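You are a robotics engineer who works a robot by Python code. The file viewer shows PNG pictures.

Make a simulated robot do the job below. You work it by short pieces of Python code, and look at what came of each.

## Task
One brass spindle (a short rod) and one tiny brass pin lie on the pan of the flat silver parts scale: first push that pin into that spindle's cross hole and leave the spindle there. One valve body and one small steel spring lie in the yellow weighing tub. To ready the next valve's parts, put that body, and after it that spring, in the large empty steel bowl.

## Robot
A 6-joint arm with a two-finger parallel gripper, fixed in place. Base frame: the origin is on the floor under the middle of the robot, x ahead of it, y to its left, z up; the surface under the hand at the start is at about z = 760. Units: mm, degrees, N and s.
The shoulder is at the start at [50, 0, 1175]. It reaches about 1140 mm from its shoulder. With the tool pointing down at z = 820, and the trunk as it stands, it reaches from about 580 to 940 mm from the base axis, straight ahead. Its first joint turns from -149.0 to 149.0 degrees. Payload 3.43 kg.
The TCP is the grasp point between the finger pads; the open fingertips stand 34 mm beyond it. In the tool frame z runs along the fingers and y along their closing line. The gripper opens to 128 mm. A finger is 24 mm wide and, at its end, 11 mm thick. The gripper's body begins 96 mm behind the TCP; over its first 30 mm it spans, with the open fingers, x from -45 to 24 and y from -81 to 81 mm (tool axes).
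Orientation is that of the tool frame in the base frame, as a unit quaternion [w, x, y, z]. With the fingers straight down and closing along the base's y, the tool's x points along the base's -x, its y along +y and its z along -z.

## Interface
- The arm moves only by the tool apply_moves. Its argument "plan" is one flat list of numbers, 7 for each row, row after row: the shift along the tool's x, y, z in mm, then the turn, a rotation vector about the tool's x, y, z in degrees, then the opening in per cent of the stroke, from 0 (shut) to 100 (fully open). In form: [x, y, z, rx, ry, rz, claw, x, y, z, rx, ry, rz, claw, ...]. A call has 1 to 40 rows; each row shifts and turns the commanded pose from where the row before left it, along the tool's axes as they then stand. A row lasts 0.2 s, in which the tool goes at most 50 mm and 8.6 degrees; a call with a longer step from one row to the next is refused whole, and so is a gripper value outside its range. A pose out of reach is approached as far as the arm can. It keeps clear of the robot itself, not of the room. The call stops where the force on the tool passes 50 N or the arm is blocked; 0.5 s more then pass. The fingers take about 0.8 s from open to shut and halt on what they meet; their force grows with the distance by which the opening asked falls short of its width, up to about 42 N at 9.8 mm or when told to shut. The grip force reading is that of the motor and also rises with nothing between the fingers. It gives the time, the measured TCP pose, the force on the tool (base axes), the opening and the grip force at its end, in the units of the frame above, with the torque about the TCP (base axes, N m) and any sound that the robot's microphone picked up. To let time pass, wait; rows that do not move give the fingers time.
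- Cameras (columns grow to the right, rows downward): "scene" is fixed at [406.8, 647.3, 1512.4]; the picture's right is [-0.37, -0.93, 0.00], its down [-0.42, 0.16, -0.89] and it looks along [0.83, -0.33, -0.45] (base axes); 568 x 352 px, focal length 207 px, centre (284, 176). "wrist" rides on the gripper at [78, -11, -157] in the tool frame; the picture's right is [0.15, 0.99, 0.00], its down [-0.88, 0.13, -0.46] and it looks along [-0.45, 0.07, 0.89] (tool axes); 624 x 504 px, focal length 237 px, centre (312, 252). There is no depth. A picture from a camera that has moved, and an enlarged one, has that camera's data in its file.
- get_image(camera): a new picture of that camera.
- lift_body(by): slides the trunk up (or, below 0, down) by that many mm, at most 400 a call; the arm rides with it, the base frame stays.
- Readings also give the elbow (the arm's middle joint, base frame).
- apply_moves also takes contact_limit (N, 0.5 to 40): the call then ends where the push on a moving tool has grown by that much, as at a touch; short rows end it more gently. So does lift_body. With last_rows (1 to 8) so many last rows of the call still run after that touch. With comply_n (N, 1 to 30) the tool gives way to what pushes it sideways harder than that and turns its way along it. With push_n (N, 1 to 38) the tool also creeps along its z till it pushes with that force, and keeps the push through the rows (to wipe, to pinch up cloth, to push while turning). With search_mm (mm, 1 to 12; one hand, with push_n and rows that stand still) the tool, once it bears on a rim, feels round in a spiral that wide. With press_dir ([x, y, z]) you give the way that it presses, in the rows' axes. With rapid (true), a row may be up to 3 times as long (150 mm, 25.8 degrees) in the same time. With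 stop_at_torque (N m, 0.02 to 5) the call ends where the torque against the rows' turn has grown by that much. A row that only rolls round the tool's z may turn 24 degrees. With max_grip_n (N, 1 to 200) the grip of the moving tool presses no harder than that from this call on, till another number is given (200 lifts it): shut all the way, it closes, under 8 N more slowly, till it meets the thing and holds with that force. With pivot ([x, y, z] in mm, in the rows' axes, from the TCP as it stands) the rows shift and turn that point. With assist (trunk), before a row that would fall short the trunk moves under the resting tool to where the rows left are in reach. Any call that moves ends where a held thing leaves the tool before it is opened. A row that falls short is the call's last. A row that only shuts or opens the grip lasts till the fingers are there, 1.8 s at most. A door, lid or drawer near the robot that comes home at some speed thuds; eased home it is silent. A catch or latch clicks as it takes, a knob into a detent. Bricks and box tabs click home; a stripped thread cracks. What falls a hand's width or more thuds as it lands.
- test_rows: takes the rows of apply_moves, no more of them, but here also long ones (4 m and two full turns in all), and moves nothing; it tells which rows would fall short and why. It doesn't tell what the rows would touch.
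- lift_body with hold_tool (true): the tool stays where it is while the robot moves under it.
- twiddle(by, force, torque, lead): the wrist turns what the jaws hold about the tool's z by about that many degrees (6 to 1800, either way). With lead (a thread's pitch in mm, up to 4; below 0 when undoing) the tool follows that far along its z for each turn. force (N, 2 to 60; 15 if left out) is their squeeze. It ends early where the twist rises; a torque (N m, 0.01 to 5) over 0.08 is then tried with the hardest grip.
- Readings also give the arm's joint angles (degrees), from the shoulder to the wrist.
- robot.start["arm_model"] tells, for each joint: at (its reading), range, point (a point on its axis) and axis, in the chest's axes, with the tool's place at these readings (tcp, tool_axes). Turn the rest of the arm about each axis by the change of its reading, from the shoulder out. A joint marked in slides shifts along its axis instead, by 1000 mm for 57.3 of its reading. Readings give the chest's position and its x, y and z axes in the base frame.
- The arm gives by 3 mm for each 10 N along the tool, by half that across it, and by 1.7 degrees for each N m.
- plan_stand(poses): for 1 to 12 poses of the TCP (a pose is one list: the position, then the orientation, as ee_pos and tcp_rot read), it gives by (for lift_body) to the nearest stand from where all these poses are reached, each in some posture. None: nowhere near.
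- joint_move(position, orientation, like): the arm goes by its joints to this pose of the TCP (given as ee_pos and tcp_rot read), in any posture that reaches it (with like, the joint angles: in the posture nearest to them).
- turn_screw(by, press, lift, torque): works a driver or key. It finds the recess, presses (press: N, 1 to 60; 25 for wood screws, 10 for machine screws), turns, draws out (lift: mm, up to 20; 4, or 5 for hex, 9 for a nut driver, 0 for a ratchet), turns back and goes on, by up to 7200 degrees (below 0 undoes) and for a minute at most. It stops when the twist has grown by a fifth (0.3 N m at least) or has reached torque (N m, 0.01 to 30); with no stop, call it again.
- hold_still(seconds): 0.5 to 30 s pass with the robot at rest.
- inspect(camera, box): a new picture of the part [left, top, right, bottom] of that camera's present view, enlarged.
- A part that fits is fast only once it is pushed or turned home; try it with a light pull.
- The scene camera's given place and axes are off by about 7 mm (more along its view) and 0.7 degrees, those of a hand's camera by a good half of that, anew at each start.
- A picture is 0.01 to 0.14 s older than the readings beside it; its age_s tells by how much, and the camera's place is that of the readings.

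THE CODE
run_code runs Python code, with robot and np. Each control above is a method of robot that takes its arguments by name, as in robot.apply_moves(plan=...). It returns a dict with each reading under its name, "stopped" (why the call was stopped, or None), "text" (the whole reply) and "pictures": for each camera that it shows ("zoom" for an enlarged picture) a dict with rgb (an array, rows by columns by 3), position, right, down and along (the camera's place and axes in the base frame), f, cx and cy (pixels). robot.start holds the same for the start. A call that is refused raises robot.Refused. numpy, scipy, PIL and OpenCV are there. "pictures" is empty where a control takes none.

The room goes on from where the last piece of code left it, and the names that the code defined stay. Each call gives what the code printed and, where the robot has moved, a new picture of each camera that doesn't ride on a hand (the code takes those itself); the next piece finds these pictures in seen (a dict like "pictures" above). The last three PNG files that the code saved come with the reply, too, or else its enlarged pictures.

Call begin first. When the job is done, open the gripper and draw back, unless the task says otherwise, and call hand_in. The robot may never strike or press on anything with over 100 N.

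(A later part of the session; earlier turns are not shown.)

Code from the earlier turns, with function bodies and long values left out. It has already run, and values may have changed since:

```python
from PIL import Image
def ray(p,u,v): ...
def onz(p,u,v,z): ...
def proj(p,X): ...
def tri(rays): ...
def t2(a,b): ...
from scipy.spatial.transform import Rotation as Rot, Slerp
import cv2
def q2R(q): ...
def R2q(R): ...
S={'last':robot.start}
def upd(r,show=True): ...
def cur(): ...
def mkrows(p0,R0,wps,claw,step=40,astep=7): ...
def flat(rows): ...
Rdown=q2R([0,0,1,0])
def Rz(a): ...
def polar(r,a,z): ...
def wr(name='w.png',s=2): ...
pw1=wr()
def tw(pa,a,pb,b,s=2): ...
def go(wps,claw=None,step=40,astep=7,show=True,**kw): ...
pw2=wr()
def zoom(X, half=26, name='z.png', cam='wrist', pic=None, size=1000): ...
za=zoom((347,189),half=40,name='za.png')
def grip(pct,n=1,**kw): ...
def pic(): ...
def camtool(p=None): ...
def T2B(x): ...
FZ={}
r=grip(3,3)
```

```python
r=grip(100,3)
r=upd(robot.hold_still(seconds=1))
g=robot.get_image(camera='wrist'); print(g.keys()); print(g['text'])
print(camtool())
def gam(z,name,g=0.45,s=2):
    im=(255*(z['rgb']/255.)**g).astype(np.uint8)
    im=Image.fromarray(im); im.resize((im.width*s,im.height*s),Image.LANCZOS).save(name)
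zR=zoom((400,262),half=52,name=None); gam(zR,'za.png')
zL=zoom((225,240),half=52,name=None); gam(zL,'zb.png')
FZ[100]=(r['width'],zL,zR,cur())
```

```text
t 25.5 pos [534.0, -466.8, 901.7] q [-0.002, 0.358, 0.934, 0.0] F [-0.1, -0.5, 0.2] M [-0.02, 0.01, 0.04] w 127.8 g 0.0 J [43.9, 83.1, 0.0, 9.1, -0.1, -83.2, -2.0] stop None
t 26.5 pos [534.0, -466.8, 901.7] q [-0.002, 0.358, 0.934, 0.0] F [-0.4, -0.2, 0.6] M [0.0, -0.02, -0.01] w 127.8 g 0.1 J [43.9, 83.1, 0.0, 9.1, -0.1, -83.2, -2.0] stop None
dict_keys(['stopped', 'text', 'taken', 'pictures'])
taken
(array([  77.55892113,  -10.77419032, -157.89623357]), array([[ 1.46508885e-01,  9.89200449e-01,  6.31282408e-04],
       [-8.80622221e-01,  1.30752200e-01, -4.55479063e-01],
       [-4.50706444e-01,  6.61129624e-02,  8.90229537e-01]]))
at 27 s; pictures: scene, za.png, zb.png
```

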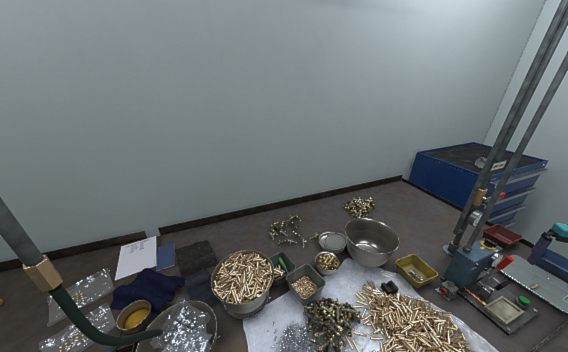

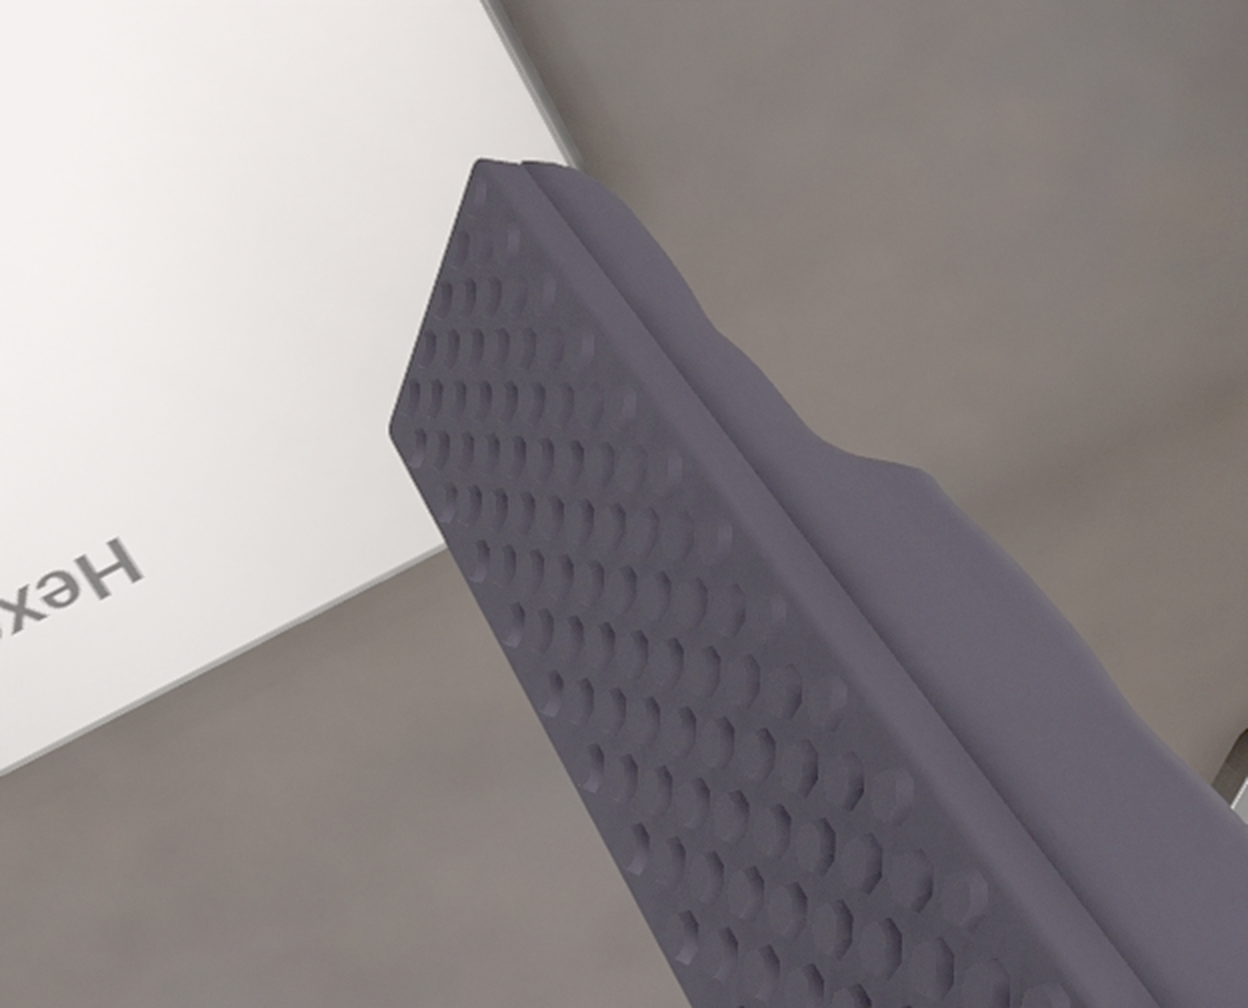

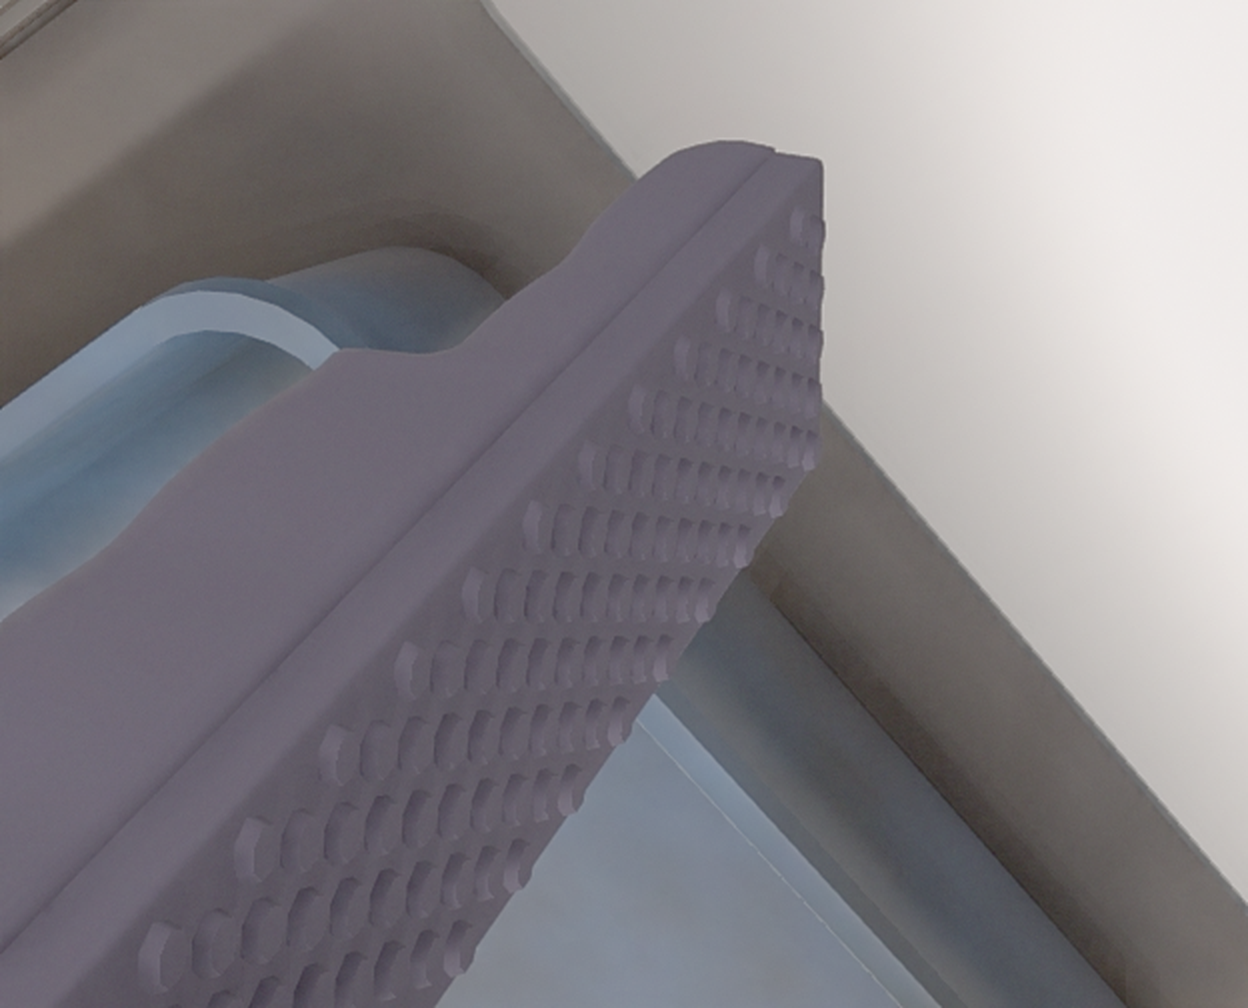

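```python
def Ry(a): return Rot.from_euler('y',a,degrees=True)
def Rx(a): return Rot.from_euler('x',a,degrees=True)
p=pic()
PT=dict(hole=onz(p,345,191.5,779),pin=onz(p,280,231,773.5),T=onz(p,233.5,189,772))
print(PT)
views=[]
def collect():
    r=upd(robot.hold_still(seconds=0.6),False)
    p=pic(); d=dict(r=r,p=p,z={})
    for k,X in PT.items():
        uv=proj(p,X)
        if 55<uv[0]<570 and 45<uv[1]<330: d['z'][k]=zoom(X,half=52,name=None,pic=p)
    views.append(d); return d
collect()
poses=[([540,-475,875],Rz(0)*Rdown),([580,-475,880],Ry(22)*Rdown),([570,-440,870],Rz(-10)*Ry(20)*Rdown),([505,-480,865],Ry(-25)*Rdown),([500,-500,860],Rz(10)*Ry(-42)*Rdown),([540,-500,900],Rx(22)*Rz(-40)*Rdown),([545,-500,900],Rz(-85)*Rdown),([520,-470,950],Rz(-45)*Rdown)]
for P,R in poses:
    r=go([(P,R)],step=25,astep=6)
    if r is None or r['stopped']: break
    collect()
def sheet(zs,name,cols=3,s=0.66):
    w,h=int(624*s),int(504*s); rows=(len(zs)+cols-1)//cols
    im=Image.new('RGB',(w*cols,h*rows))
    for i,z in enumerate(zs):
        if z is not None: im.paste(Image.fromarray(z['rgb']).resize((w,h),Image.LANCZOS),((i%cols)*w,(i//cols)*h))
    im.save(name)
for k in PT: sheet([v['z'].get(k) for v in views],k+'.png')
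```

```text
{'hole': array([ 542.96337786, -425.62819538,  779.        ]), 'pin': array([ 542.03513566, -521.50949603,  773.5       ]), 'T': array([ 468.20793269, -535.98680317,  772.        ])}
t 29.0 pos [541.9, -473.7, 875.4] q [0.001, -0.001, 1.0, -0.005] F [0.5, 0.0, -0.3] M [0.01, -0.01, 0.01] w 127.8 g 0.2 J [43.8, 81.0, 0.0, 9.7, -0.3, -80.6, -44.0] stop None
t 30.9 pos [579.8, -474.0, 880.9] q [-0.193, 0.0, 0.981, 0.002] F [-0.3, -0.1, -0.3] M [0.0, -0.01, -0.01] w 127.8 g 0.1 J [37.3, 81.2, 0.0, 15.6, -13.3, -99.2, -37.4] stop None
t 32.5 pos [570.4, -439.4, 869.4] q [-0.17, 0.086, 0.982, 0.014] F [0.1, -0.4, 0.3] M [-0.02, -0.02, 0.0] w 127.8 g 0.1 J [37.1, 80.3, 0.0, 14.0, -9.0, -97.8, -27.0] stop None
t 35.0 pos [503.8, -481.7, 865.0] q [0.216, 0.002, 0.976, 0.001] F [0.1, 1.1, 0.3] M [0.03, -0.03, 0.0] w 127.8 g 0.0 J [53.9, 76.6, 0.0, 5.3, 22.5, -63.2, -61.6] stop None
t 36.9 pos [500.9, -499.0, 860.8] q [0.358, -0.085, 0.929, 0.032] F [-1.0, -0.3, 0.1] M [0.01, -0.01, -0.01] w 127.8 g 0.0 J [61.4, 72.7, 0.0, 6.4, 44.5, -65.2, -88.6] stop None
t 40.4 pos [538.4, -500.9, 898.8] q [-0.062, 0.335, 0.923, 0.18] F [0.5, 0.5, -0.4] M [0.02, -0.01, 0.0] w 127.8 g 0.1 J [50.6, 82.4, 0.0, 14.5, 14.1, -99.2, -10.5] stop None
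t 43.3 pos [545.4, -500.0, 900.4] q [-0.001, 0.677, 0.736, 0.0] F [0.9, -0.4, 0.9] M [0.0, -0.03, 0.04] w 127.8 g 0.1 J [45.2, 83.3, 0.0, 10.8, 0.0, -83.3, 40.0] stop None
t 45.6 pos [518.6, -469.9, 949.7] q [0.0, 0.38, 0.925, -0.001] F [0.2, -0.6, 0.1] M [0.01, 0.02, 0.01] w 127.8 g 0.0 J [44.9, 87.1, 0.0, 8.3, -0.1, -87.1, -0.2] stop None
at 46 s; pictures: scene, hole.png, pin.png, T.png
```

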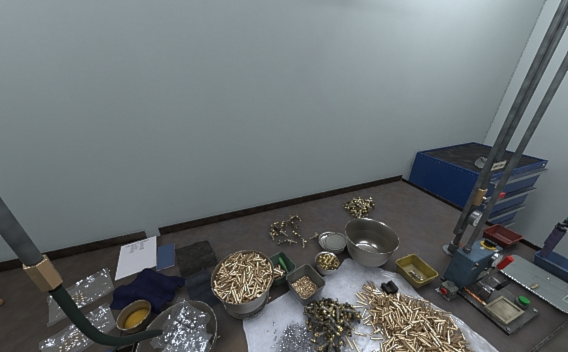

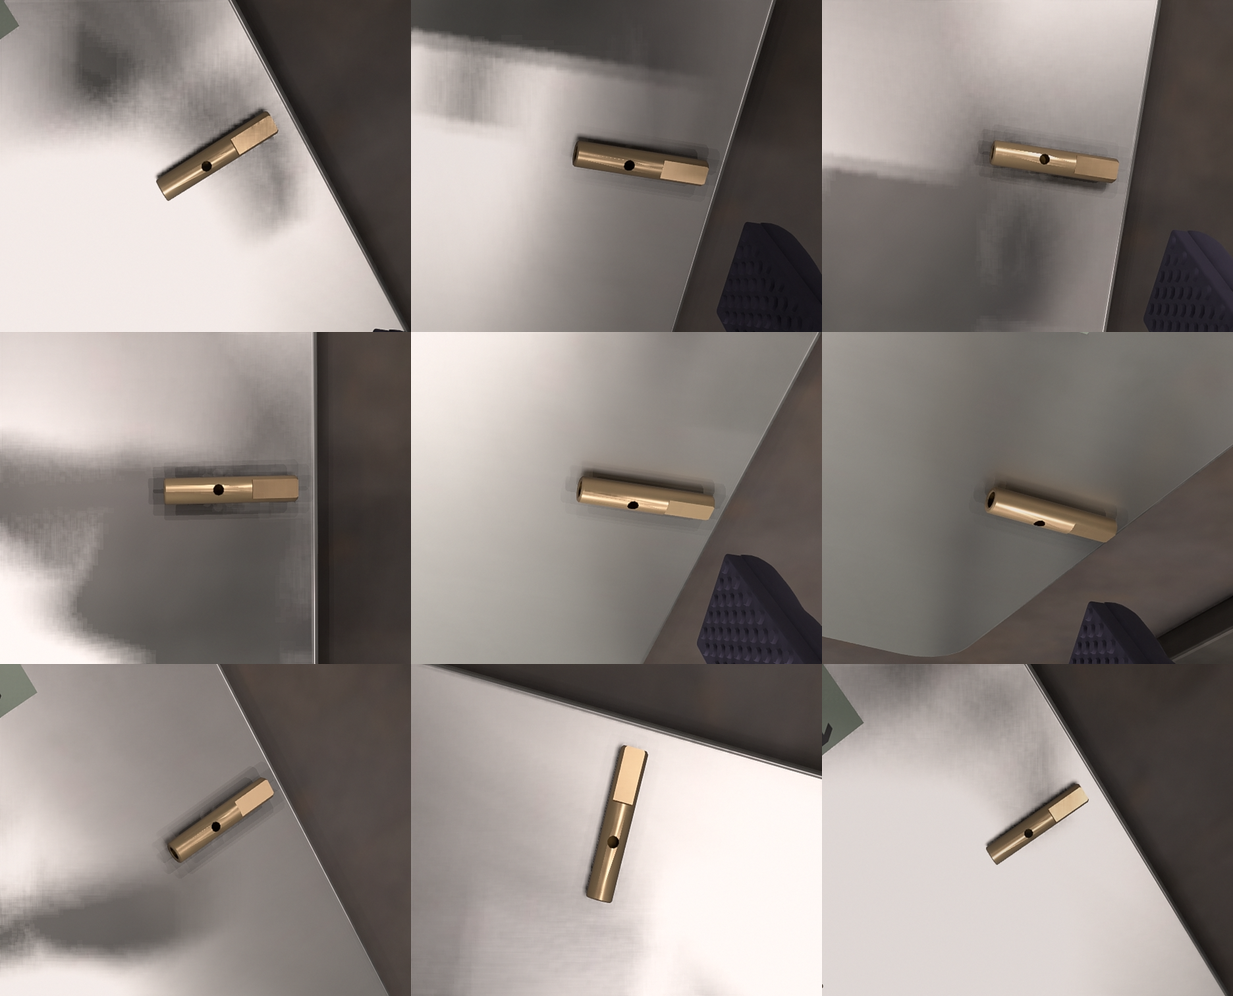

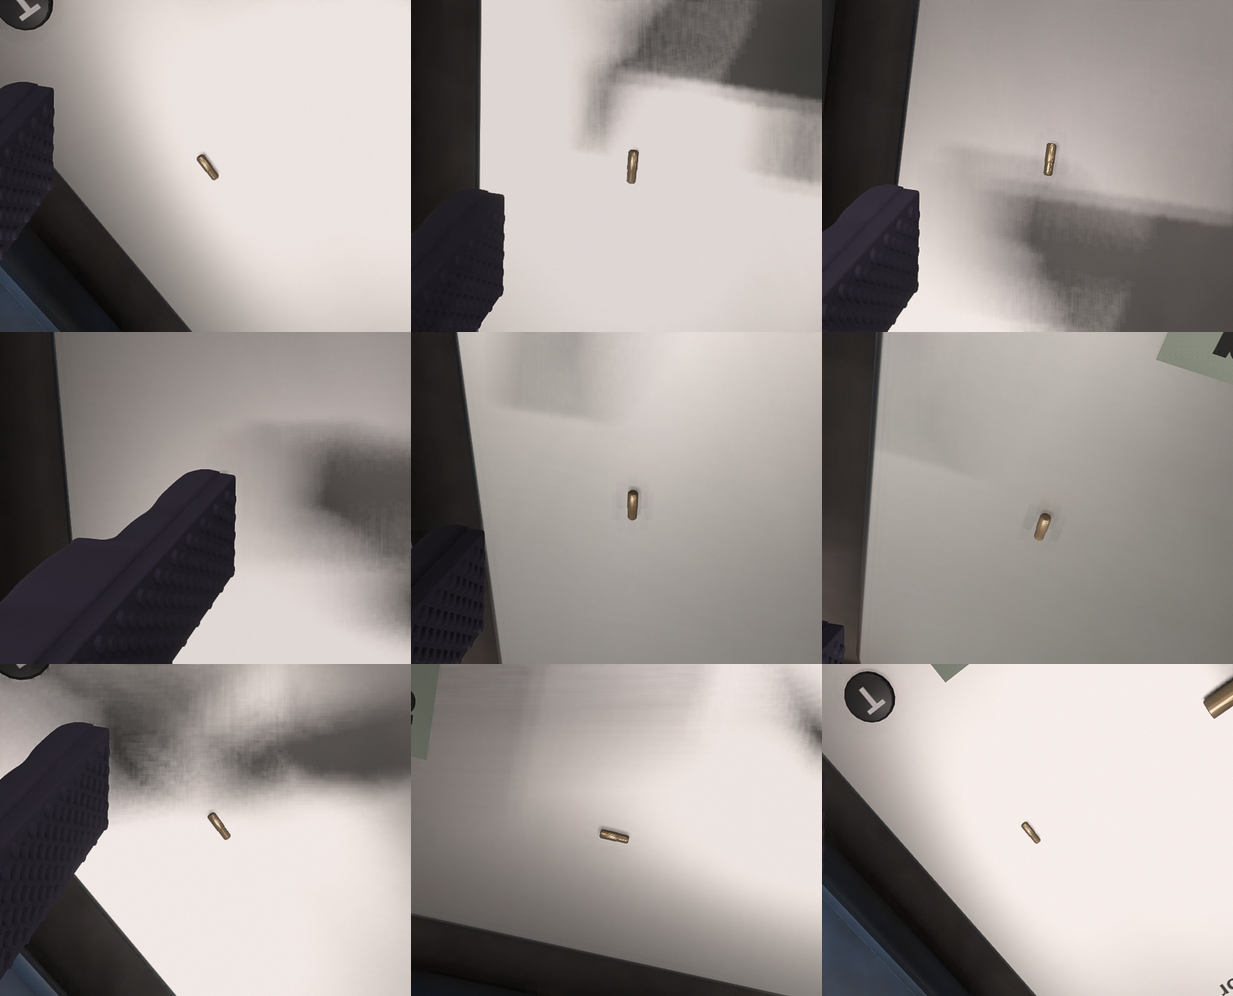

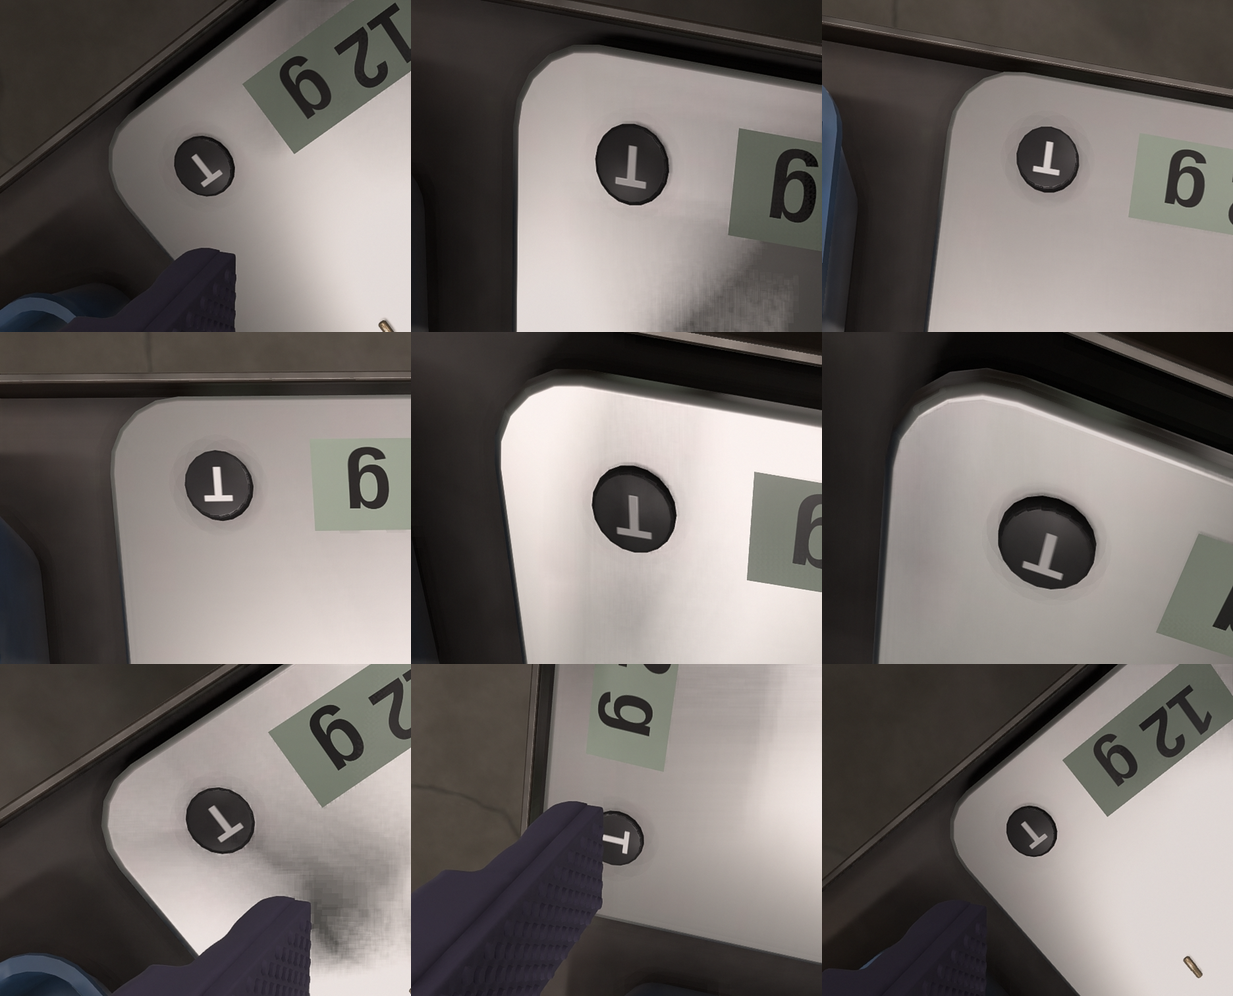

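```python
from scipy import ndimage as ndi
from scipy.optimize import least_squares
def blob(mask,near,amin=30,amax=1e9,fill=True):
    if fill: mask=ndi.binary_fill_holes(mask)
    L,n=ndi.label(mask); best=None
    for i in range(1,n+1):
        ys,xs=np.nonzero(L==i)
        if not amin<=len(xs)<=amax: continue
        c=np.array([xs.mean()+.5,ys.mean()+.5]); d=np.linalg.norm(c-near)
        if best is None or d<best[0]: best=(d,c,len(xs),L==i)
    return best
def det(k,z):
    im=z['rgb'].astype(float); g=im.mean(2); c=np.array([325,252.])
    if k=='hole':
        m=ndi.binary_opening(g<48,iterations=2); b=blob(m,c,60,500)
    elif k=='pin':
        m=ndi.binary_closing((im[...,0]-im[...,2])/(g+10)>0.25,iterations=2); b=blob(m,c,150,2000)
    else:
        m=ndi.binary_opening(ndi.binary_fill_holes(g<75),iterations=3); b=blob(m,c,3000,25000)
    if b is None or b[0]>90: return None
    return b
obs=[]
for i,v in enumerate(views):
    for k,z in v['z'].items():
        if (i,k) in [(7,'T'),(3,'pin')]: continue
        b=det(k,z)
        if b is None: print(i,k,None); continue
        obs.append((i,k,(b[1]-[z['cx'],z['cy']])/z['f'])); print(i,k,b[1].round(1),b[2])
for v in views:
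    P=np.array(v['r']['ee_pos']);R=q2R(v['r']['tcp_rot']);p=v['p']
    print(R.inv().apply(p['position']-P).round(2),np.degrees((R.inv()*Rot.from_matrix(np.array([p['right'],p['down'],p['along']]).T)).as_rotvec()).round(2), [np.abs(z['position']-p['position']).max() for z in v['z'].values()])
```

```text
0 hole [313.7 252.5] 177
0 pin [315.2 253.5] 493
0 T [310.4 252.2] 6587
1 hole [331.5 251.4] 197
1 pin [336.2 252.2] 637
1 T [336.  249.6] 10794
2 hole [338.1 242.2] 160
2 pin [345.9 241.5] 641
2 T [342.9 242.3] 7457
3 hole [331.7 239.8] 196
3 T [332.8 233.2] 8601
4 hole [337.1 263.5] 132
4 pin [336.5 262.1] 608
4 T [338.9 268.8] 13026
5 hole [330.4 291. ] 95
5 pin [334.9 295.1] 627
5 T [341.6 319.4] 16505
6 hole [328.  247.2] 142
6 pin [332.5 245.5] 515
6 T [334.5 237.9] 8186
7 hole [308.2 271.1] 197
7 pin [308.2 261.7] 546
8 hole [313.6 257.4] 127
8 pin [317.  255.9] 346
8 T [318.4 253.9] 4644
[  77.56  -10.77 -157.9 ] [-22.3  -19.3   79.93] [np.float64(0.0), np.float64(0.0), np.float64(0.0)]
[  78.59  -10.96 -157.47] [-22.33 -19.26  79.95] [np.float64(0.0), np.float64(0.0), np.float64(0.0)]
[  77.16  -10.43 -156.58] [-22.3  -19.25  79.82] [np.float64(0.0), np.float64(0.0), np.float64(0.0)]
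[  78.93  -12.58 -157.84] [-22.47 -19.28  79.93] [np.float64(0.0), np.float64(0.0), np.float64(0.0)]
[  78.66   -9.49 -157.83] [-22.17 -19.22  79.84] [np.float64(0.0), np.float64(0.0), np.float64(0.0)]
[  78.17  -11.95 -156.76] [-22.48 -19.21  79.88] [np.float64(0.0), np.float64(0.0), np.float64(0.0)]
[  78.91   -9.88 -157.87] [-22.23 -19.29  79.83] [np.float64(0.0), np.float64(0.0), np.float64(0.0)]
[  78.84  -11.42 -156.82] [-22.43 -19.37  79.92] [np.float64(0.0), np.float64(0.0), np.float64(0.0)]
[  78.08  -10.08 -158.8 ] [-22.38 -19.34  79.95] [np.float64(0.0), np.float64(0.0), np.float64(0.0)]
at 46 s; pictures: none, as the robot has not moved
```

```python
def Rcam(p): return Rot.from_matrix(np.array([p['right'],p['down'],p['along']]).T)
c_nom=np.mean([q2R(v['r']['tcp_rot']).inv().apply(v['p']['position']-np.array(v['r']['ee_pos'])) for v in views],0)
R_nom=Rot.concatenate([q2R(v['r']['tcp_rot']).inv()*Rcam(v['p']) for v in views]).mean()
print(c_nom)
def toolpose(v,src):
    P1=np.array(v['r']['ee_pos']);R1=q2R(v['r']['tcp_rot'])
    R2=Rcam(v['p'])*R_nom.inv(); P2=v['p']['position']-R2.apply(c_nom)
    if src=='r': return P1,R1
    if src=='p': return P2,R2
    return (P1+P2)/2,Rot.concatenate([R1,R2]).mean()
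keys=['hole','pin','T']
def fit(src):
    def res(x):
        c=c_nom+x[:3];Rc=R_nom*Rot.from_rotvec(x[3:6]/100);out=[]
        for i,k,n in obs:
            P,R=toolpose(views[i],src);X=x[6+3*keys.index(k):9+3*keys.index(k)]
            d=Rc.inv().apply(R.inv().apply(X-P)-c)
            out+=list((d[:2]/d[2]-n)*d[2])
        return np.array(out+list(x[:3]*0.05)+list(x[3:6]*0.2))
    s=least_squares(res,np.r_[np.zeros(6),np.concatenate([PT[k] for k in keys])])
    print(src,'rms',np.sqrt(np.mean(s.fun[:-6]**2)).round(3),'cam',(c_nom+s.x[:3]).round(2),np.degrees(s.x[3:6]/100).round(2),s.x[6:].reshape(-1,3).round(2).tolist())
    return s
for src in 'rpa': s=fit(src)
s=fit('r');print(np.c_[[o[0] for o in obs],s.fun[:-6].reshape(-1,2).round(2)])
```

```text
[  78.32152257  -10.84038959 -157.54222483]
r rms 0.412 cam [  86.93  -14.46 -167.78] [-0.54 -0.03 -0.81] [[537.52, -424.12, 784.89], [537.76, -521.55, 779.23], [462.24, -537.33, 777.6]]
p rms 0.54 cam [  81.52  -12.11 -167.33] [ 0.51 -0.24 -0.8 ] [[537.69, -424.11, 785.12], [537.79, -520.54, 779.53], [462.83, -536.25, 779.25]]
a rms 0.389 cam [  84.18  -13.29 -167.58] [-0.   -0.13 -0.8 ] [[537.62, -424.12, 785.02], [537.77, -521.04, 779.4], [462.54, -536.78, 778.44]]
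r rms 0.412 cam [  86.93  -14.46 -167.78] [-0.54 -0.03 -0.81] [[537.52, -424.12, 784.89], [537.76, -521.55, 779.23], [462.24, -537.33, 777.6]]
[[ 0.    0.43  0.48]
 [ 0.    0.29  0.22]
 [ 0.    0.42  0.2 ]
 [ 1.    0.08 -0.07]
 [ 1.    0.15 -0.09]
 [ 1.    0.13 -0.  ]
 [ 2.   -0.72  0.21]
 [ 2.   -0.52  0.18]
 [ 2.   -0.62  0.3 ]
 [ 3.   -0.24 -0.56]
 [ 3.   -0.32 -0.71]
 [ 4.    0.45  0.39]
 [ 4.    0.74  0.43]
 [ 4.    0.84  0.7 ]
 [ 5.   -0.32 -0.52]
 [ 5.   -0.26 -0.43]
 [ 5.   -0.19 -0.45]
 [ 6.    0.26 -0.55]
 [ 6.    0.11 -0.13]
 [ 6.   -0.26 -0.05]
 [ 7.   -0.54  0.33]
 [ 7.   -0.75  0.33]
 [ 8.    0.75  0.05]
 [ 8.    0.13 -0.  ]
 [ 8.   -0.03 -0.25]]
at 46 s; pictures: none, as the robot has not moved
```

```python
def nrm(z,u,v,s=2): return np.array([(u/s-z['cx'])/z['f'],(v/s-z['cy'])/z['f']])
fobs=[(+1,+1,127.8,nrm(zR,476,159)),(-1,+1,127.8,nrm(zR,388,430)),(+1,-1,127.8,nrm(zL,823,161)),
      (+1,-1,38.2,nrm(FZ[30][1],413,337)),(+1,+1,38.2,nrm(FZ[30][1],952,419)),
      (+1,-1,4.3,nrm(FZ[3][1],651,324)),(+1,+1,4.3,nrm(FZ[3][1],752,340))]
def fit2(src='a',wf=4):
    def res(x):
        c=c_nom+x[:3];Rc=R_nom*Rot.from_rotvec(x[3:6]/100);out=[]
        for i,k,n in obs:
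            P,R=toolpose(views[i],src);X=x[6+3*keys.index(k):9+3*keys.index(k)]
            d=Rc.inv().apply(R.inv().apply(X-P)-c)
            out+=list((d[:2]/d[2]-n)*d[2]/1.5)
        a,zt,e=x[15:18]
        for sx,sy,w,n in fobs:
            d=Rc.inv().apply(np.array([sx*a,sy*(w/2+e),zt])-c)
            out+=list((d[:2]/d[2]-n)*d[2]*wf)
        return np.array(out+[(zt-34)*0.5]+list(x[:3]*0.03)+list(x[3:6]*0.3))
    s=least_squares(res,np.r_[np.zeros(6),np.concatenate([PT[k] for k in keys]),11,34,0])
    print(src,'rms',(np.sqrt(np.mean(s.fun[:2*len(obs)]**2))*1.5).round(3),'cam',(c_nom+s.x[:3]).round(2),np.degrees(s.x[3:6]/100).round(2),s.x[6:].reshape(-1,3).round(2).tolist())
    print((s.fun[2*len(obs):2*len(obs)+2*len(fobs)]/wf).round(2))
    return s
for src in 'rpa': s=fit2(src)
```

```text
r rms 0.581 cam [  81.46  -13.04 -162.35] [ 0.1  -0.18 -0.47] [[538.18, -425.42, 785.9], [537.68, -520.32, 780.4], [464.12, -535.05, 779.22], [11.59, 33.8, 0.79]]
[-0.05 -0.06 -0.06  0.02 -0.03 -0.02  0.03  0.04  0.01 -0.07 -0.02  0.09
  0.09  0.06]
p rms 0.592 cam [  80.24  -12.71 -163.1 ] [ 0.45 -0.22 -0.48] [[537.98, -425.31, 785.7], [537.57, -520.18, 780.04], [463.82, -535.16, 779.62], [11.53, 33.49, 0.78]]
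[-0.05 -0.04  0.    0.01 -0.01 -0.05  0.02  0.03 -0.02 -0.08 -0.03  0.09
  0.06  0.05]
a rms 0.495 cam [  80.84  -12.88 -162.73] [ 0.28 -0.2  -0.47] [[538.08, -425.36, 785.8], [537.63, -520.25, 780.22], [463.97, -535.1, 779.42], [11.56, 33.64, 0.79]]
[-0.05 -0.05 -0.03  0.01 -0.02 -0.04  0.02  0.04 -0.   -0.08 -0.03  0.09
  0.08  0.05]
at 46 s; pictures: none, as the robot has not moved
```

```python
s=fit2('a'); C_T=c_nom+s.x[:3]; RC_T=R_nom*Rot.from_rotvec(s.x[3:6]/100)
HOLE,PIN,TB=s.x[6:9].copy(),s.x[9:12].copy(),s.x[12:15].copy()
def calib(z,P,R):
    M=(R*RC_T).as_matrix(); d=dict(z); d.update(position=P+R.apply(C_T),right=M[:,0],down=M[:,1],along=M[:,2]); return d
def projN(p,X):
    d=np.asarray(X,float)-p['position']; z=d@p['along']
    return np.stack([p['cx']+p['f']*(d@p['right'])/z,p['cy']+p['f']*(d@p['down'])/z],-1)
def rect(p,c,ex=(0,1,0),ey=(1,0,0),w=20,h=20,k=20):
    us=(np.arange(int(w*k))+.5)/k-w/2; vs=(np.arange(int(h*k))+.5)/k-h/2
    U,V=np.meshgrid(us,vs); X=np.array(c)+U[...,None]*np.array(ex)+V[...,None]*np.array(ey)
    uv=projN(p,X).astype(np.float32)-.5
    return cv2.remap(p['rgb'],uv[...,0],uv[...,1],cv2.INTER_CUBIC)
def recenter(p,X,uv):
    d=dict(p); e=uv-projN(p,X); d['cx']+=e[0]; d['cy']+=e[1]; return d
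def grid(im,k,step=1,col=(0,255,255)):
    im=im.copy();H,W=im.shape[:2]
    for i in range(-60,61):
        x=int(round(W/2+i*step*k)); y=int(round(H/2+i*step*k)); L=14 if i%5==0 else 7
        if 0<=x<W: im[:L,x]=col; im[-L:,x]=col
        if 0<=y<H: im[y,:L]=col; im[y,-L:]=col
    return im
ims=[]
for i in (0,1,2,6,7,8):
    v=views[i];p=calib(v['z']['pin'],*toolpose(v,'a'));b=det('pin',p);p=recenter(p,PIN,b[1])
    im=rect(p,PIN,w=14,h=14,k=28); ims.append(grid(im,28))
    f=im.astype(float); m=blob(ndi.binary_closing((f[...,0]-f[...,2])/(f.mean(2)+10)>0.22,iterations=6),np.array([196,196]),3000)[3]
    ys,xs=np.nonzero(m); Cv=np.cov(np.c_[ys,xs].T); w_,V=np.linalg.eigh(Cv); d=V[:,1]*np.sign(V[0,1])
    t=np.c_[ys,xs]@d/28; n=np.c_[ys,xs]@np.array([-d[1],d[0]])/28
    print(i,'yaw',np.degrees(np.arctan2(d[1],d[0])).round(1),'len',np.ptp(t).round(2),'wid',[np.ptp(n[np.abs(t-t.min()-a)<.3]).round(2) for a in (1.5,3,4.5,7,8,8.7)])
Image.fromarray(np.vstack([np.hstack(ims[:3]),np.hstack(ims[3:])])).save('pin.png')
ims=[]
for i in (0,1,2,3,4,7):
    v=views[i];p=calib(v['z']['hole'],*toolpose(v,'a'));b=det('hole',p);p=recenter(p,HOLE,b[1])
    ims.append(grid(rect(p,HOLE+[0,3,0],w=48,h=14,k=14),14))
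    o=p['position']-HOLE; print(i,'view',np.degrees(np.arctan2(o[0],o[2])).round(1),np.degrees(np.arctan2(o[1],o[2])).round(1))
Image.fromarray(np.vstack([np.hstack(ims[j:j+2]) for j in (0,2,4)])).save('hole.png')
```

```text
a rms 0.495 cam [  80.84  -12.88 -162.73] [ 0.28 -0.2  -0.47] [[538.08, -425.36, 785.8], [537.63, -520.25, 780.22], [463.97, -535.1, 779.42], [11.56, 33.64, 0.79]]
[-0.05 -0.05 -0.03  0.01 -0.02 -0.04  0.02  0.04 -0.   -0.08 -0.03  0.09
  0.08  0.05]
0 yaw -0.5 len 9.51 wid [np.float64(2.89), np.float64(2.9), np.float64(2.86), np.float64(2.54), np.float64(2.5), np.float64(2.54)]
1 yaw -0.2 len 9.64 wid [np.float64(2.57), np.float64(2.68), np.float64(2.61), np.float64(2.32), np.float64(2.36), np.float64(2.22)]
2 yaw 0.0 len 9.39 wid [np.float64(2.71), np.float64(2.75), np.float64(2.75), np.float64(2.46), np.float64(2.43), np.float64(2.46)]
6 yaw -0.1 len 9.57 wid [np.float64(2.54), np.float64(2.54), np.float64(2.54), np.float64(2.21), np.float64(2.25), np.float64(2.18)]
7 yaw -0.1 len 9.25 wid [np.float64(2.93), np.float64(2.96), np.float64(2.96), np.float64(2.61), np.float64(2.64), np.float64(2.61)]
8 yaw -0.5 len 9.5 wid [np.float64(2.71), np.float64(2.68), np.float64(2.75), np.float64(2.43), np.float64(2.39), np.float64(2.36)]
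0 view -14.4 0.5
1 view -17.1 -13.5
2 view 6.0 -12.6
3 view 1.9 -5.1
4 view -42.4 -19.5
7 view -2.7 1.0
at 46 s; pictures: pin.png, hole.png
```

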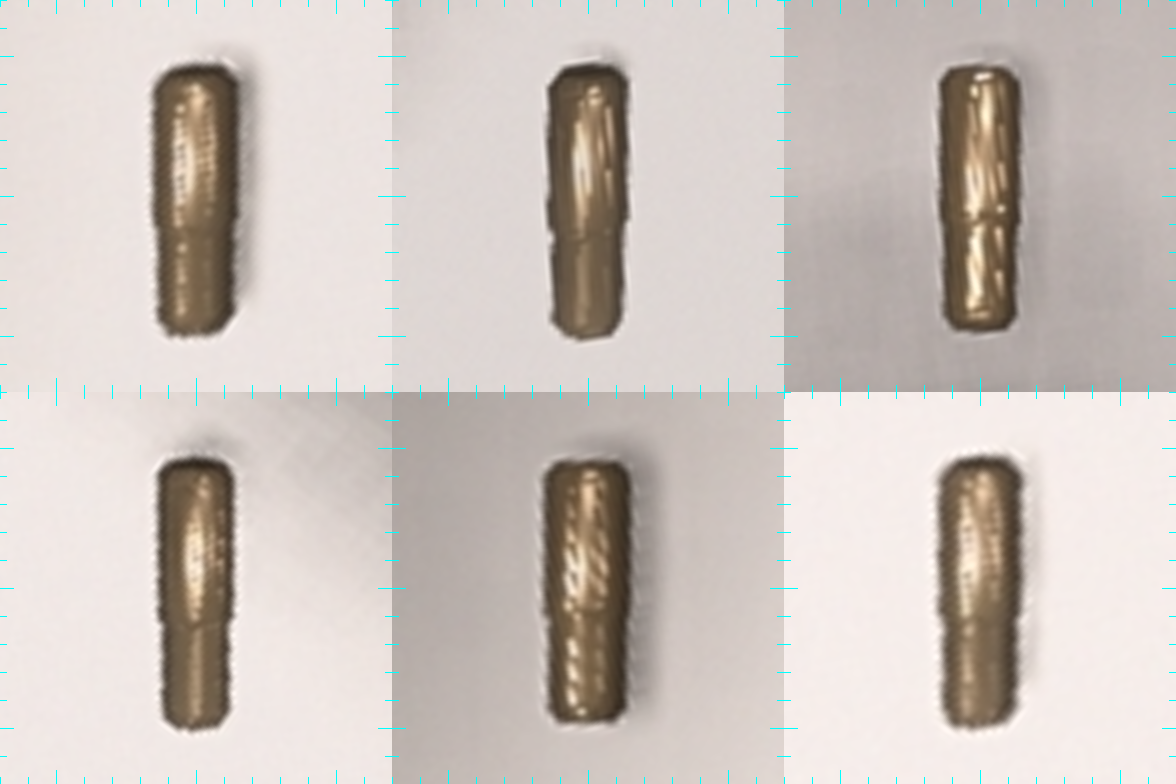

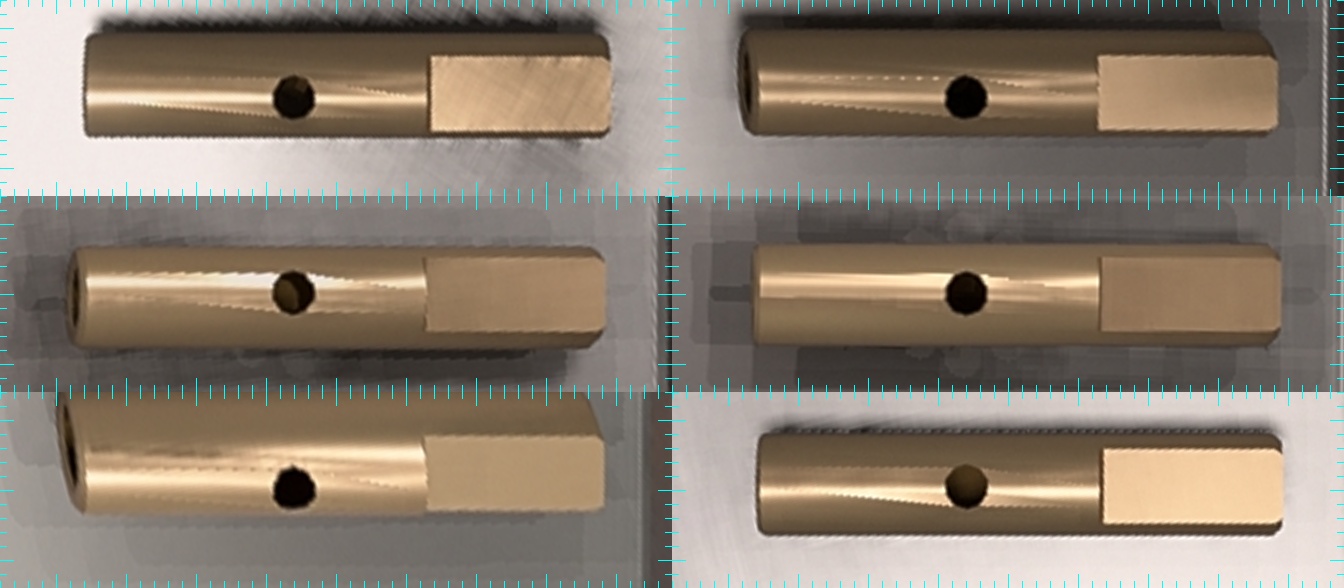

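```python
ZPAN=778.7
CORN=np.array([11.56,0,33.7])
Rpick=Ry(-66)*Rdown; Rins=Ry(24)*Rdown
def tcp_for(X,R,pt=None): return np.array(X,float)-R.apply(CORN if pt is None else pt)
Ppick=tcp_for([536,-520.25,ZPAN+0.3],Rpick); Pins=tcp_for(HOLE+[-1.4,0,6.3],Rins)
print(Ppick,Pins)
p0,R0=cur()
rows=mkrows(p0,R0,[(Pins+[0,0,60],Rins),(Pins-[0,0,4],Rins),(Pins+[0,0,60],Rins),(Ppick+[0,0,70],Rpick),(Ppick,Rpick)],10,step=45,astep=8)
print(len(rows),robot.test_rows(plan=flat(rows))['text'])
r=go([(Pins+[0,-20,90],Rins)],claw=10,step=25,astep=6)
r=go([(Pins+[0,0,25],Rins)],claw=10,step=15)
r=grip(2.4,3)
wr(); z=zoom(T2B(CORN),half=52,name='za.png')
zs=zoom(HOLE+[40,0,90],half=47,name='zb.png',cam='scene')
```

```text
[ 509.91539367 -520.25        803.26761036] [ 560.94642815 -425.35795588  818.18538708]
25 every row is in reach
t 48.5 pos [562.3, -444.4, 907.3] q [-0.21, -0.001, 0.978, -0.001] F [0.1, -0.3, -0.4] M [-0.02, -0.05, 0.04] w 12.6 g 0.1 J [35.9, 82.7, 0.0, 13.9, -14.3, -102.3, -36.5] stop None
t 49.9 pos [561.4, -425.4, 843.9] q [-0.21, 0.002, 0.978, 0.0] F [0.1, 0.0, 0.8] M [-0.01, -0.03, -0.01] w 12.6 g 0.1 J [34.8, 77.8, 0.0, 13.9, -13.7, -97.8, -34.1] stop None
t 51.1 pos [561.3, -425.3, 843.9] q [-0.21, 0.002, 0.978, 0.0] F [0.0, -0.3, 0.2] M [0.0, 0.02, 0.0] w 3.5 g 0.0 J [34.8, 77.8, 0.0, 13.9, -13.7, -97.8, -34.1] stop None
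Traceback (most recent call last):
  File "code16", line 15, in <module>
    zs=zoom(HOLE+[40,0,90],half=47,name='zb.png',cam='scene')
  File "code8", line 9, in zoom
    z=robot.inspect(camera=cam,box=box)['pictures']['zoom']
      ~~~~~~~~~~~~~^^^^^^^^^^^^^^^^^^^^
Refused: 579 is not a number from 0 to 568
at 51 s; pictures: scene, w.png, za.png
```

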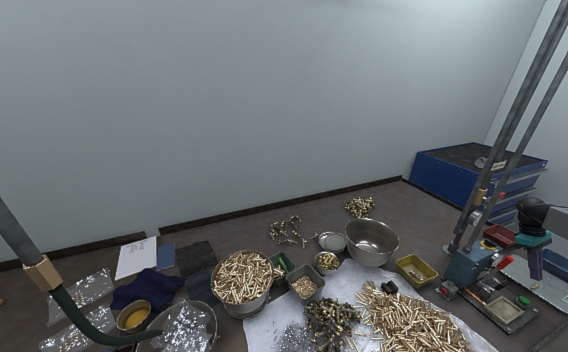

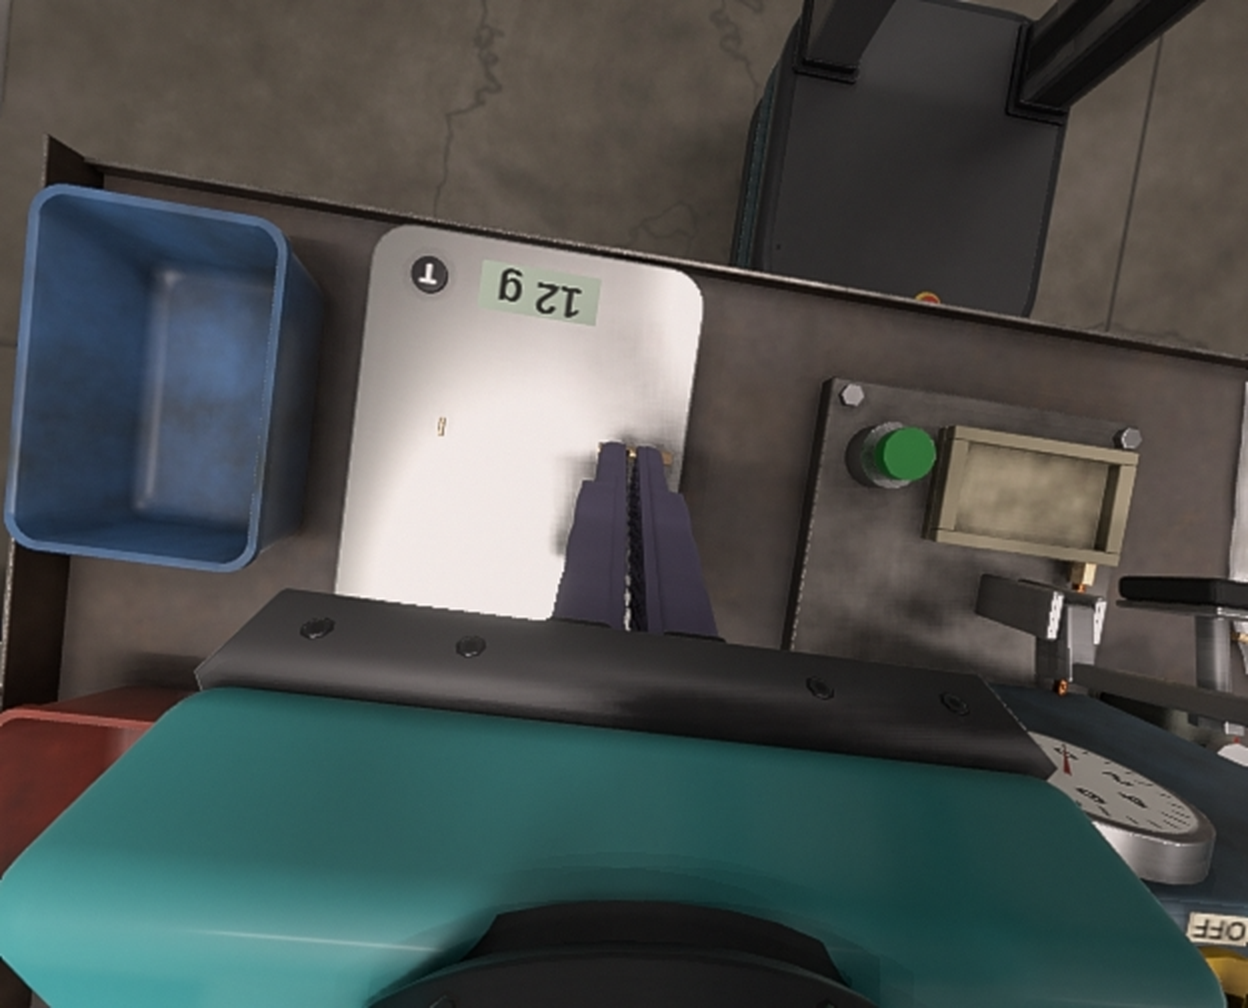

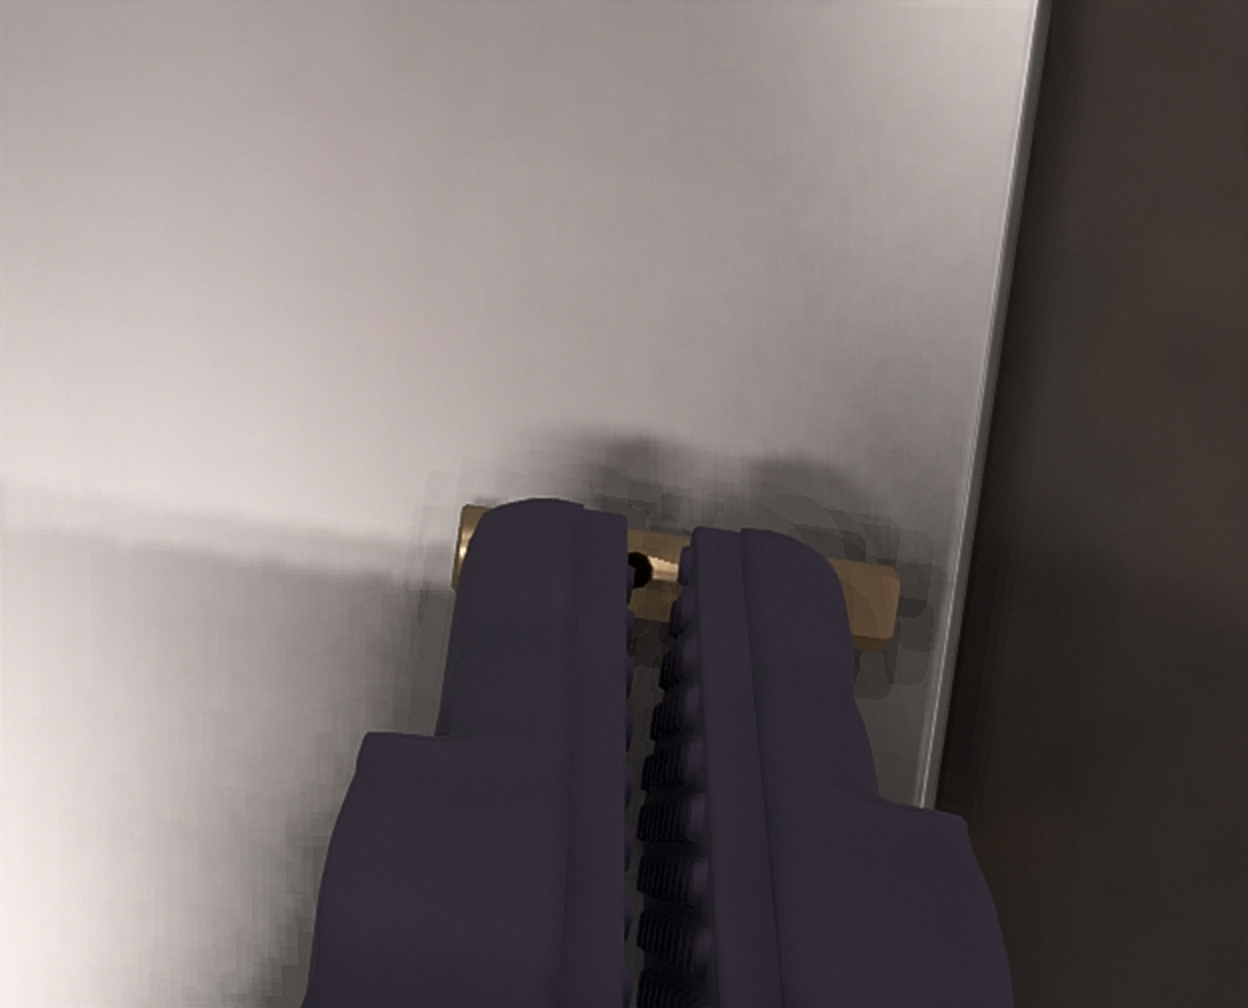

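```python
def zoomb(box,cam='wrist',name=None):
    z=robot.inspect(camera=cam,box=box)['pictures']['zoom']
    if name:
        im=Image.fromarray(z['rgb']); im.resize((im.width*2,im.height*2),Image.LANCZOS).save(name)
    return z
BOX=[264,184,368,268]
def step(d,claw=None,n=1,show=False,pad=0,**kw):
    P,R=cur(); c=S['claw'] if claw is None else claw; S['claw']=c
    row=list(R.inv().apply(np.array(d,float)/n))+[0,0,0,c]
    return upd(robot.apply_moves(plan=flat([row]*n+[[0,0,0,0,0,0,c]]*pad),**kw),show)
def shot(name=None,box=None):
    z=zoomb(box or BOX,name=name); return calib(z,*toolpose(dict(r=S['last'],p=z),'a'))
def holemeas():
    p=shot(); g=p['rgb'].astype(float).mean(2)
    b=blob(ndi.binary_opening(g<40,iterations=2),projN(p,HOLE),60,700)
    H=onz(p,*b[1],HOLE[2]); P,R=toolpose(dict(r=S['last'],p=zoomb(BOX)),'a')
    return (P+R.apply(CORN)-H)
grip(14,3)
tot=np.zeros(3); print(holemeas().round(2))
for d in [(0,0,0)]*2+[(.3,0,0)]*5+[(-.3,0,0)]*5+[(0,.3,0)]*5+[(0,-.3,0)]*5+[(0,0,-1)]*6:
    r=step(d); tot+=d
    print(d,tot.round(1),r['time'],r['ee_pos'],holemeas().round(2))
```

```text
t 52.3 pos [561.3, -426.7, 844.4] q [-0.21, 0.002, 0.978, 0.0] F [0.0, 0.0, 0.0] M [0.01, -0.02, 0.0] w 18.2 g 0.0 J [34.8, 77.8, 0.0, 13.9, -13.7, -97.8, -34.1] stop None
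[-0.8  -0.75 32.24]
(0, 0, 0) [0. 0. 0.] 52.6 [561.3, -426.7, 844.3] [-0.81 -0.75 32.19]
(0, 0, 0) [0. 0. 0.] 52.9 [561.3, -426.7, 844.3] [-0.81 -0.75 32.19]
(0.3, 0, 0) [0.3 0.  0. ] 53.2 [561.3, -426.7, 844.3] [-0.82 -0.74 32.19]
(0.3, 0, 0) [0.6 0.  0. ] 53.5 [561.3, -426.7, 844.3] [-0.81 -0.75 32.19]
(0.3, 0, 0) [0.9 0.  0. ] 53.8 [561.3, -426.7, 844.3] [-0.82 -0.74 32.19]
(0.3, 0, 0) [1.2 0.  0. ] 54.5 [562.1, -425.7, 844.1] [-0.27 -0.57 32.19]
(0.3, 0, 0) [1.5 0.  0. ] 54.8 [562.4, -425.4, 844.3] [ 0.11 -0.28 32.34]
(-0.3, 0, 0) [1.2 0.  0. ] 55.1 [562.4, -425.4, 844.3] [ 0.12 -0.29 32.39]
(-0.3, 0, 0) [0.9 0.  0. ] 55.4 [562.4, -425.4, 844.3] [ 0.1  -0.28 32.39]
(-0.3, 0, 0) [0.6 0.  0. ] 56.1 [561.2, -424.6, 843.9] [-0.86  0.06 32.14]
(-0.3, 0, 0) [0.3 0.  0. ] 56.4 [561.5, -424.7, 843.9] [-0.47 -0.05 32.09]
(-0.3, 0, 0) [-0.  0.  0.] 57.1 [560.8, -424.9, 843.7] [-1.14 -0.38 32.69]
(0, 0.3, 0) [-0.   0.3  0. ] 57.4 [560.8, -424.9, 843.8] [-1.07 -0.27 32.75]
(0, 0.3, 0) [-0.   0.6  0. ] 57.7 [560.9, -424.9, 843.8] [-1.05 -0.3  32.8 ]
(0, 0.3, 0) [-0.   0.9  0. ] 58.1 [562.0, -424.2, 843.5] [-0.85  0.54 31.74]
(0, 0.3, 0) [-0.   1.2  0. ] 58.4 [562.0, -424.2, 843.4] [-0.82  0.71 31.64]
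(0, 0.3, 0) [-0.   1.5  0. ] 58.7 [562.0, -424.2, 843.4] [-0.84  0.68 31.64]
(0, -0.3, 0) [-0.   1.2  0. ] 59.0 [562.0, -424.2, 843.4] [-0.84  0.68 31.64]
(0, -0.3, 0) [-0.   0.9  0. ] 59.3 [562.0, -424.2, 843.5] [-0.84  0.67 31.69]
(0, -0.3, 0) [-0.   0.6  0. ] 59.8 [560.4, -424.8, 843.8] [-1.16 -0.16 32.35]
(0, -0.3, 0) [-0.   0.3  0. ] 60.1 [560.4, -424.8, 843.7] [-1.21 -0.29 32.25]
(0, -0.3, 0) [-0. -0.  0.] 60.4 [560.4, -424.8, 843.7] [-1.2  -0.27 32.25]
(0, 0, -1) [-0. -0. -1.] 60.7 [560.4, -424.8, 843.7] [-1.2  -0.29 32.25]
(0, 0, -1) [-0. -0. -2.] 61.1 [561.0, -424.4, 843.1] [-1.24 -0.29 31.47]
(0, 0, -1) [-0. -0. -3.] 61.5 [561.3, -425.3, 840.3] [-1.37 -0.25 29.02]
(0, 0, -1) [-0. -0. -4.] 61.9 [560.8, -424.6, 840.4] [-1.41 -0.3  28.09]
(0, 0, -1) [-0. -0. -5.] 62.4 [561.1, -424.2, 839.0] [-1.45 -0.35 27.8 ]
(0, 0, -1) [-0. -0. -6.] 62.9 [560.5, -425.0, 837.6] [-1.55 -0.3  25.76]
at 63 s; pictures: scene, 207_zoom.png, 209_zoom.png, 210_zoom.png
```

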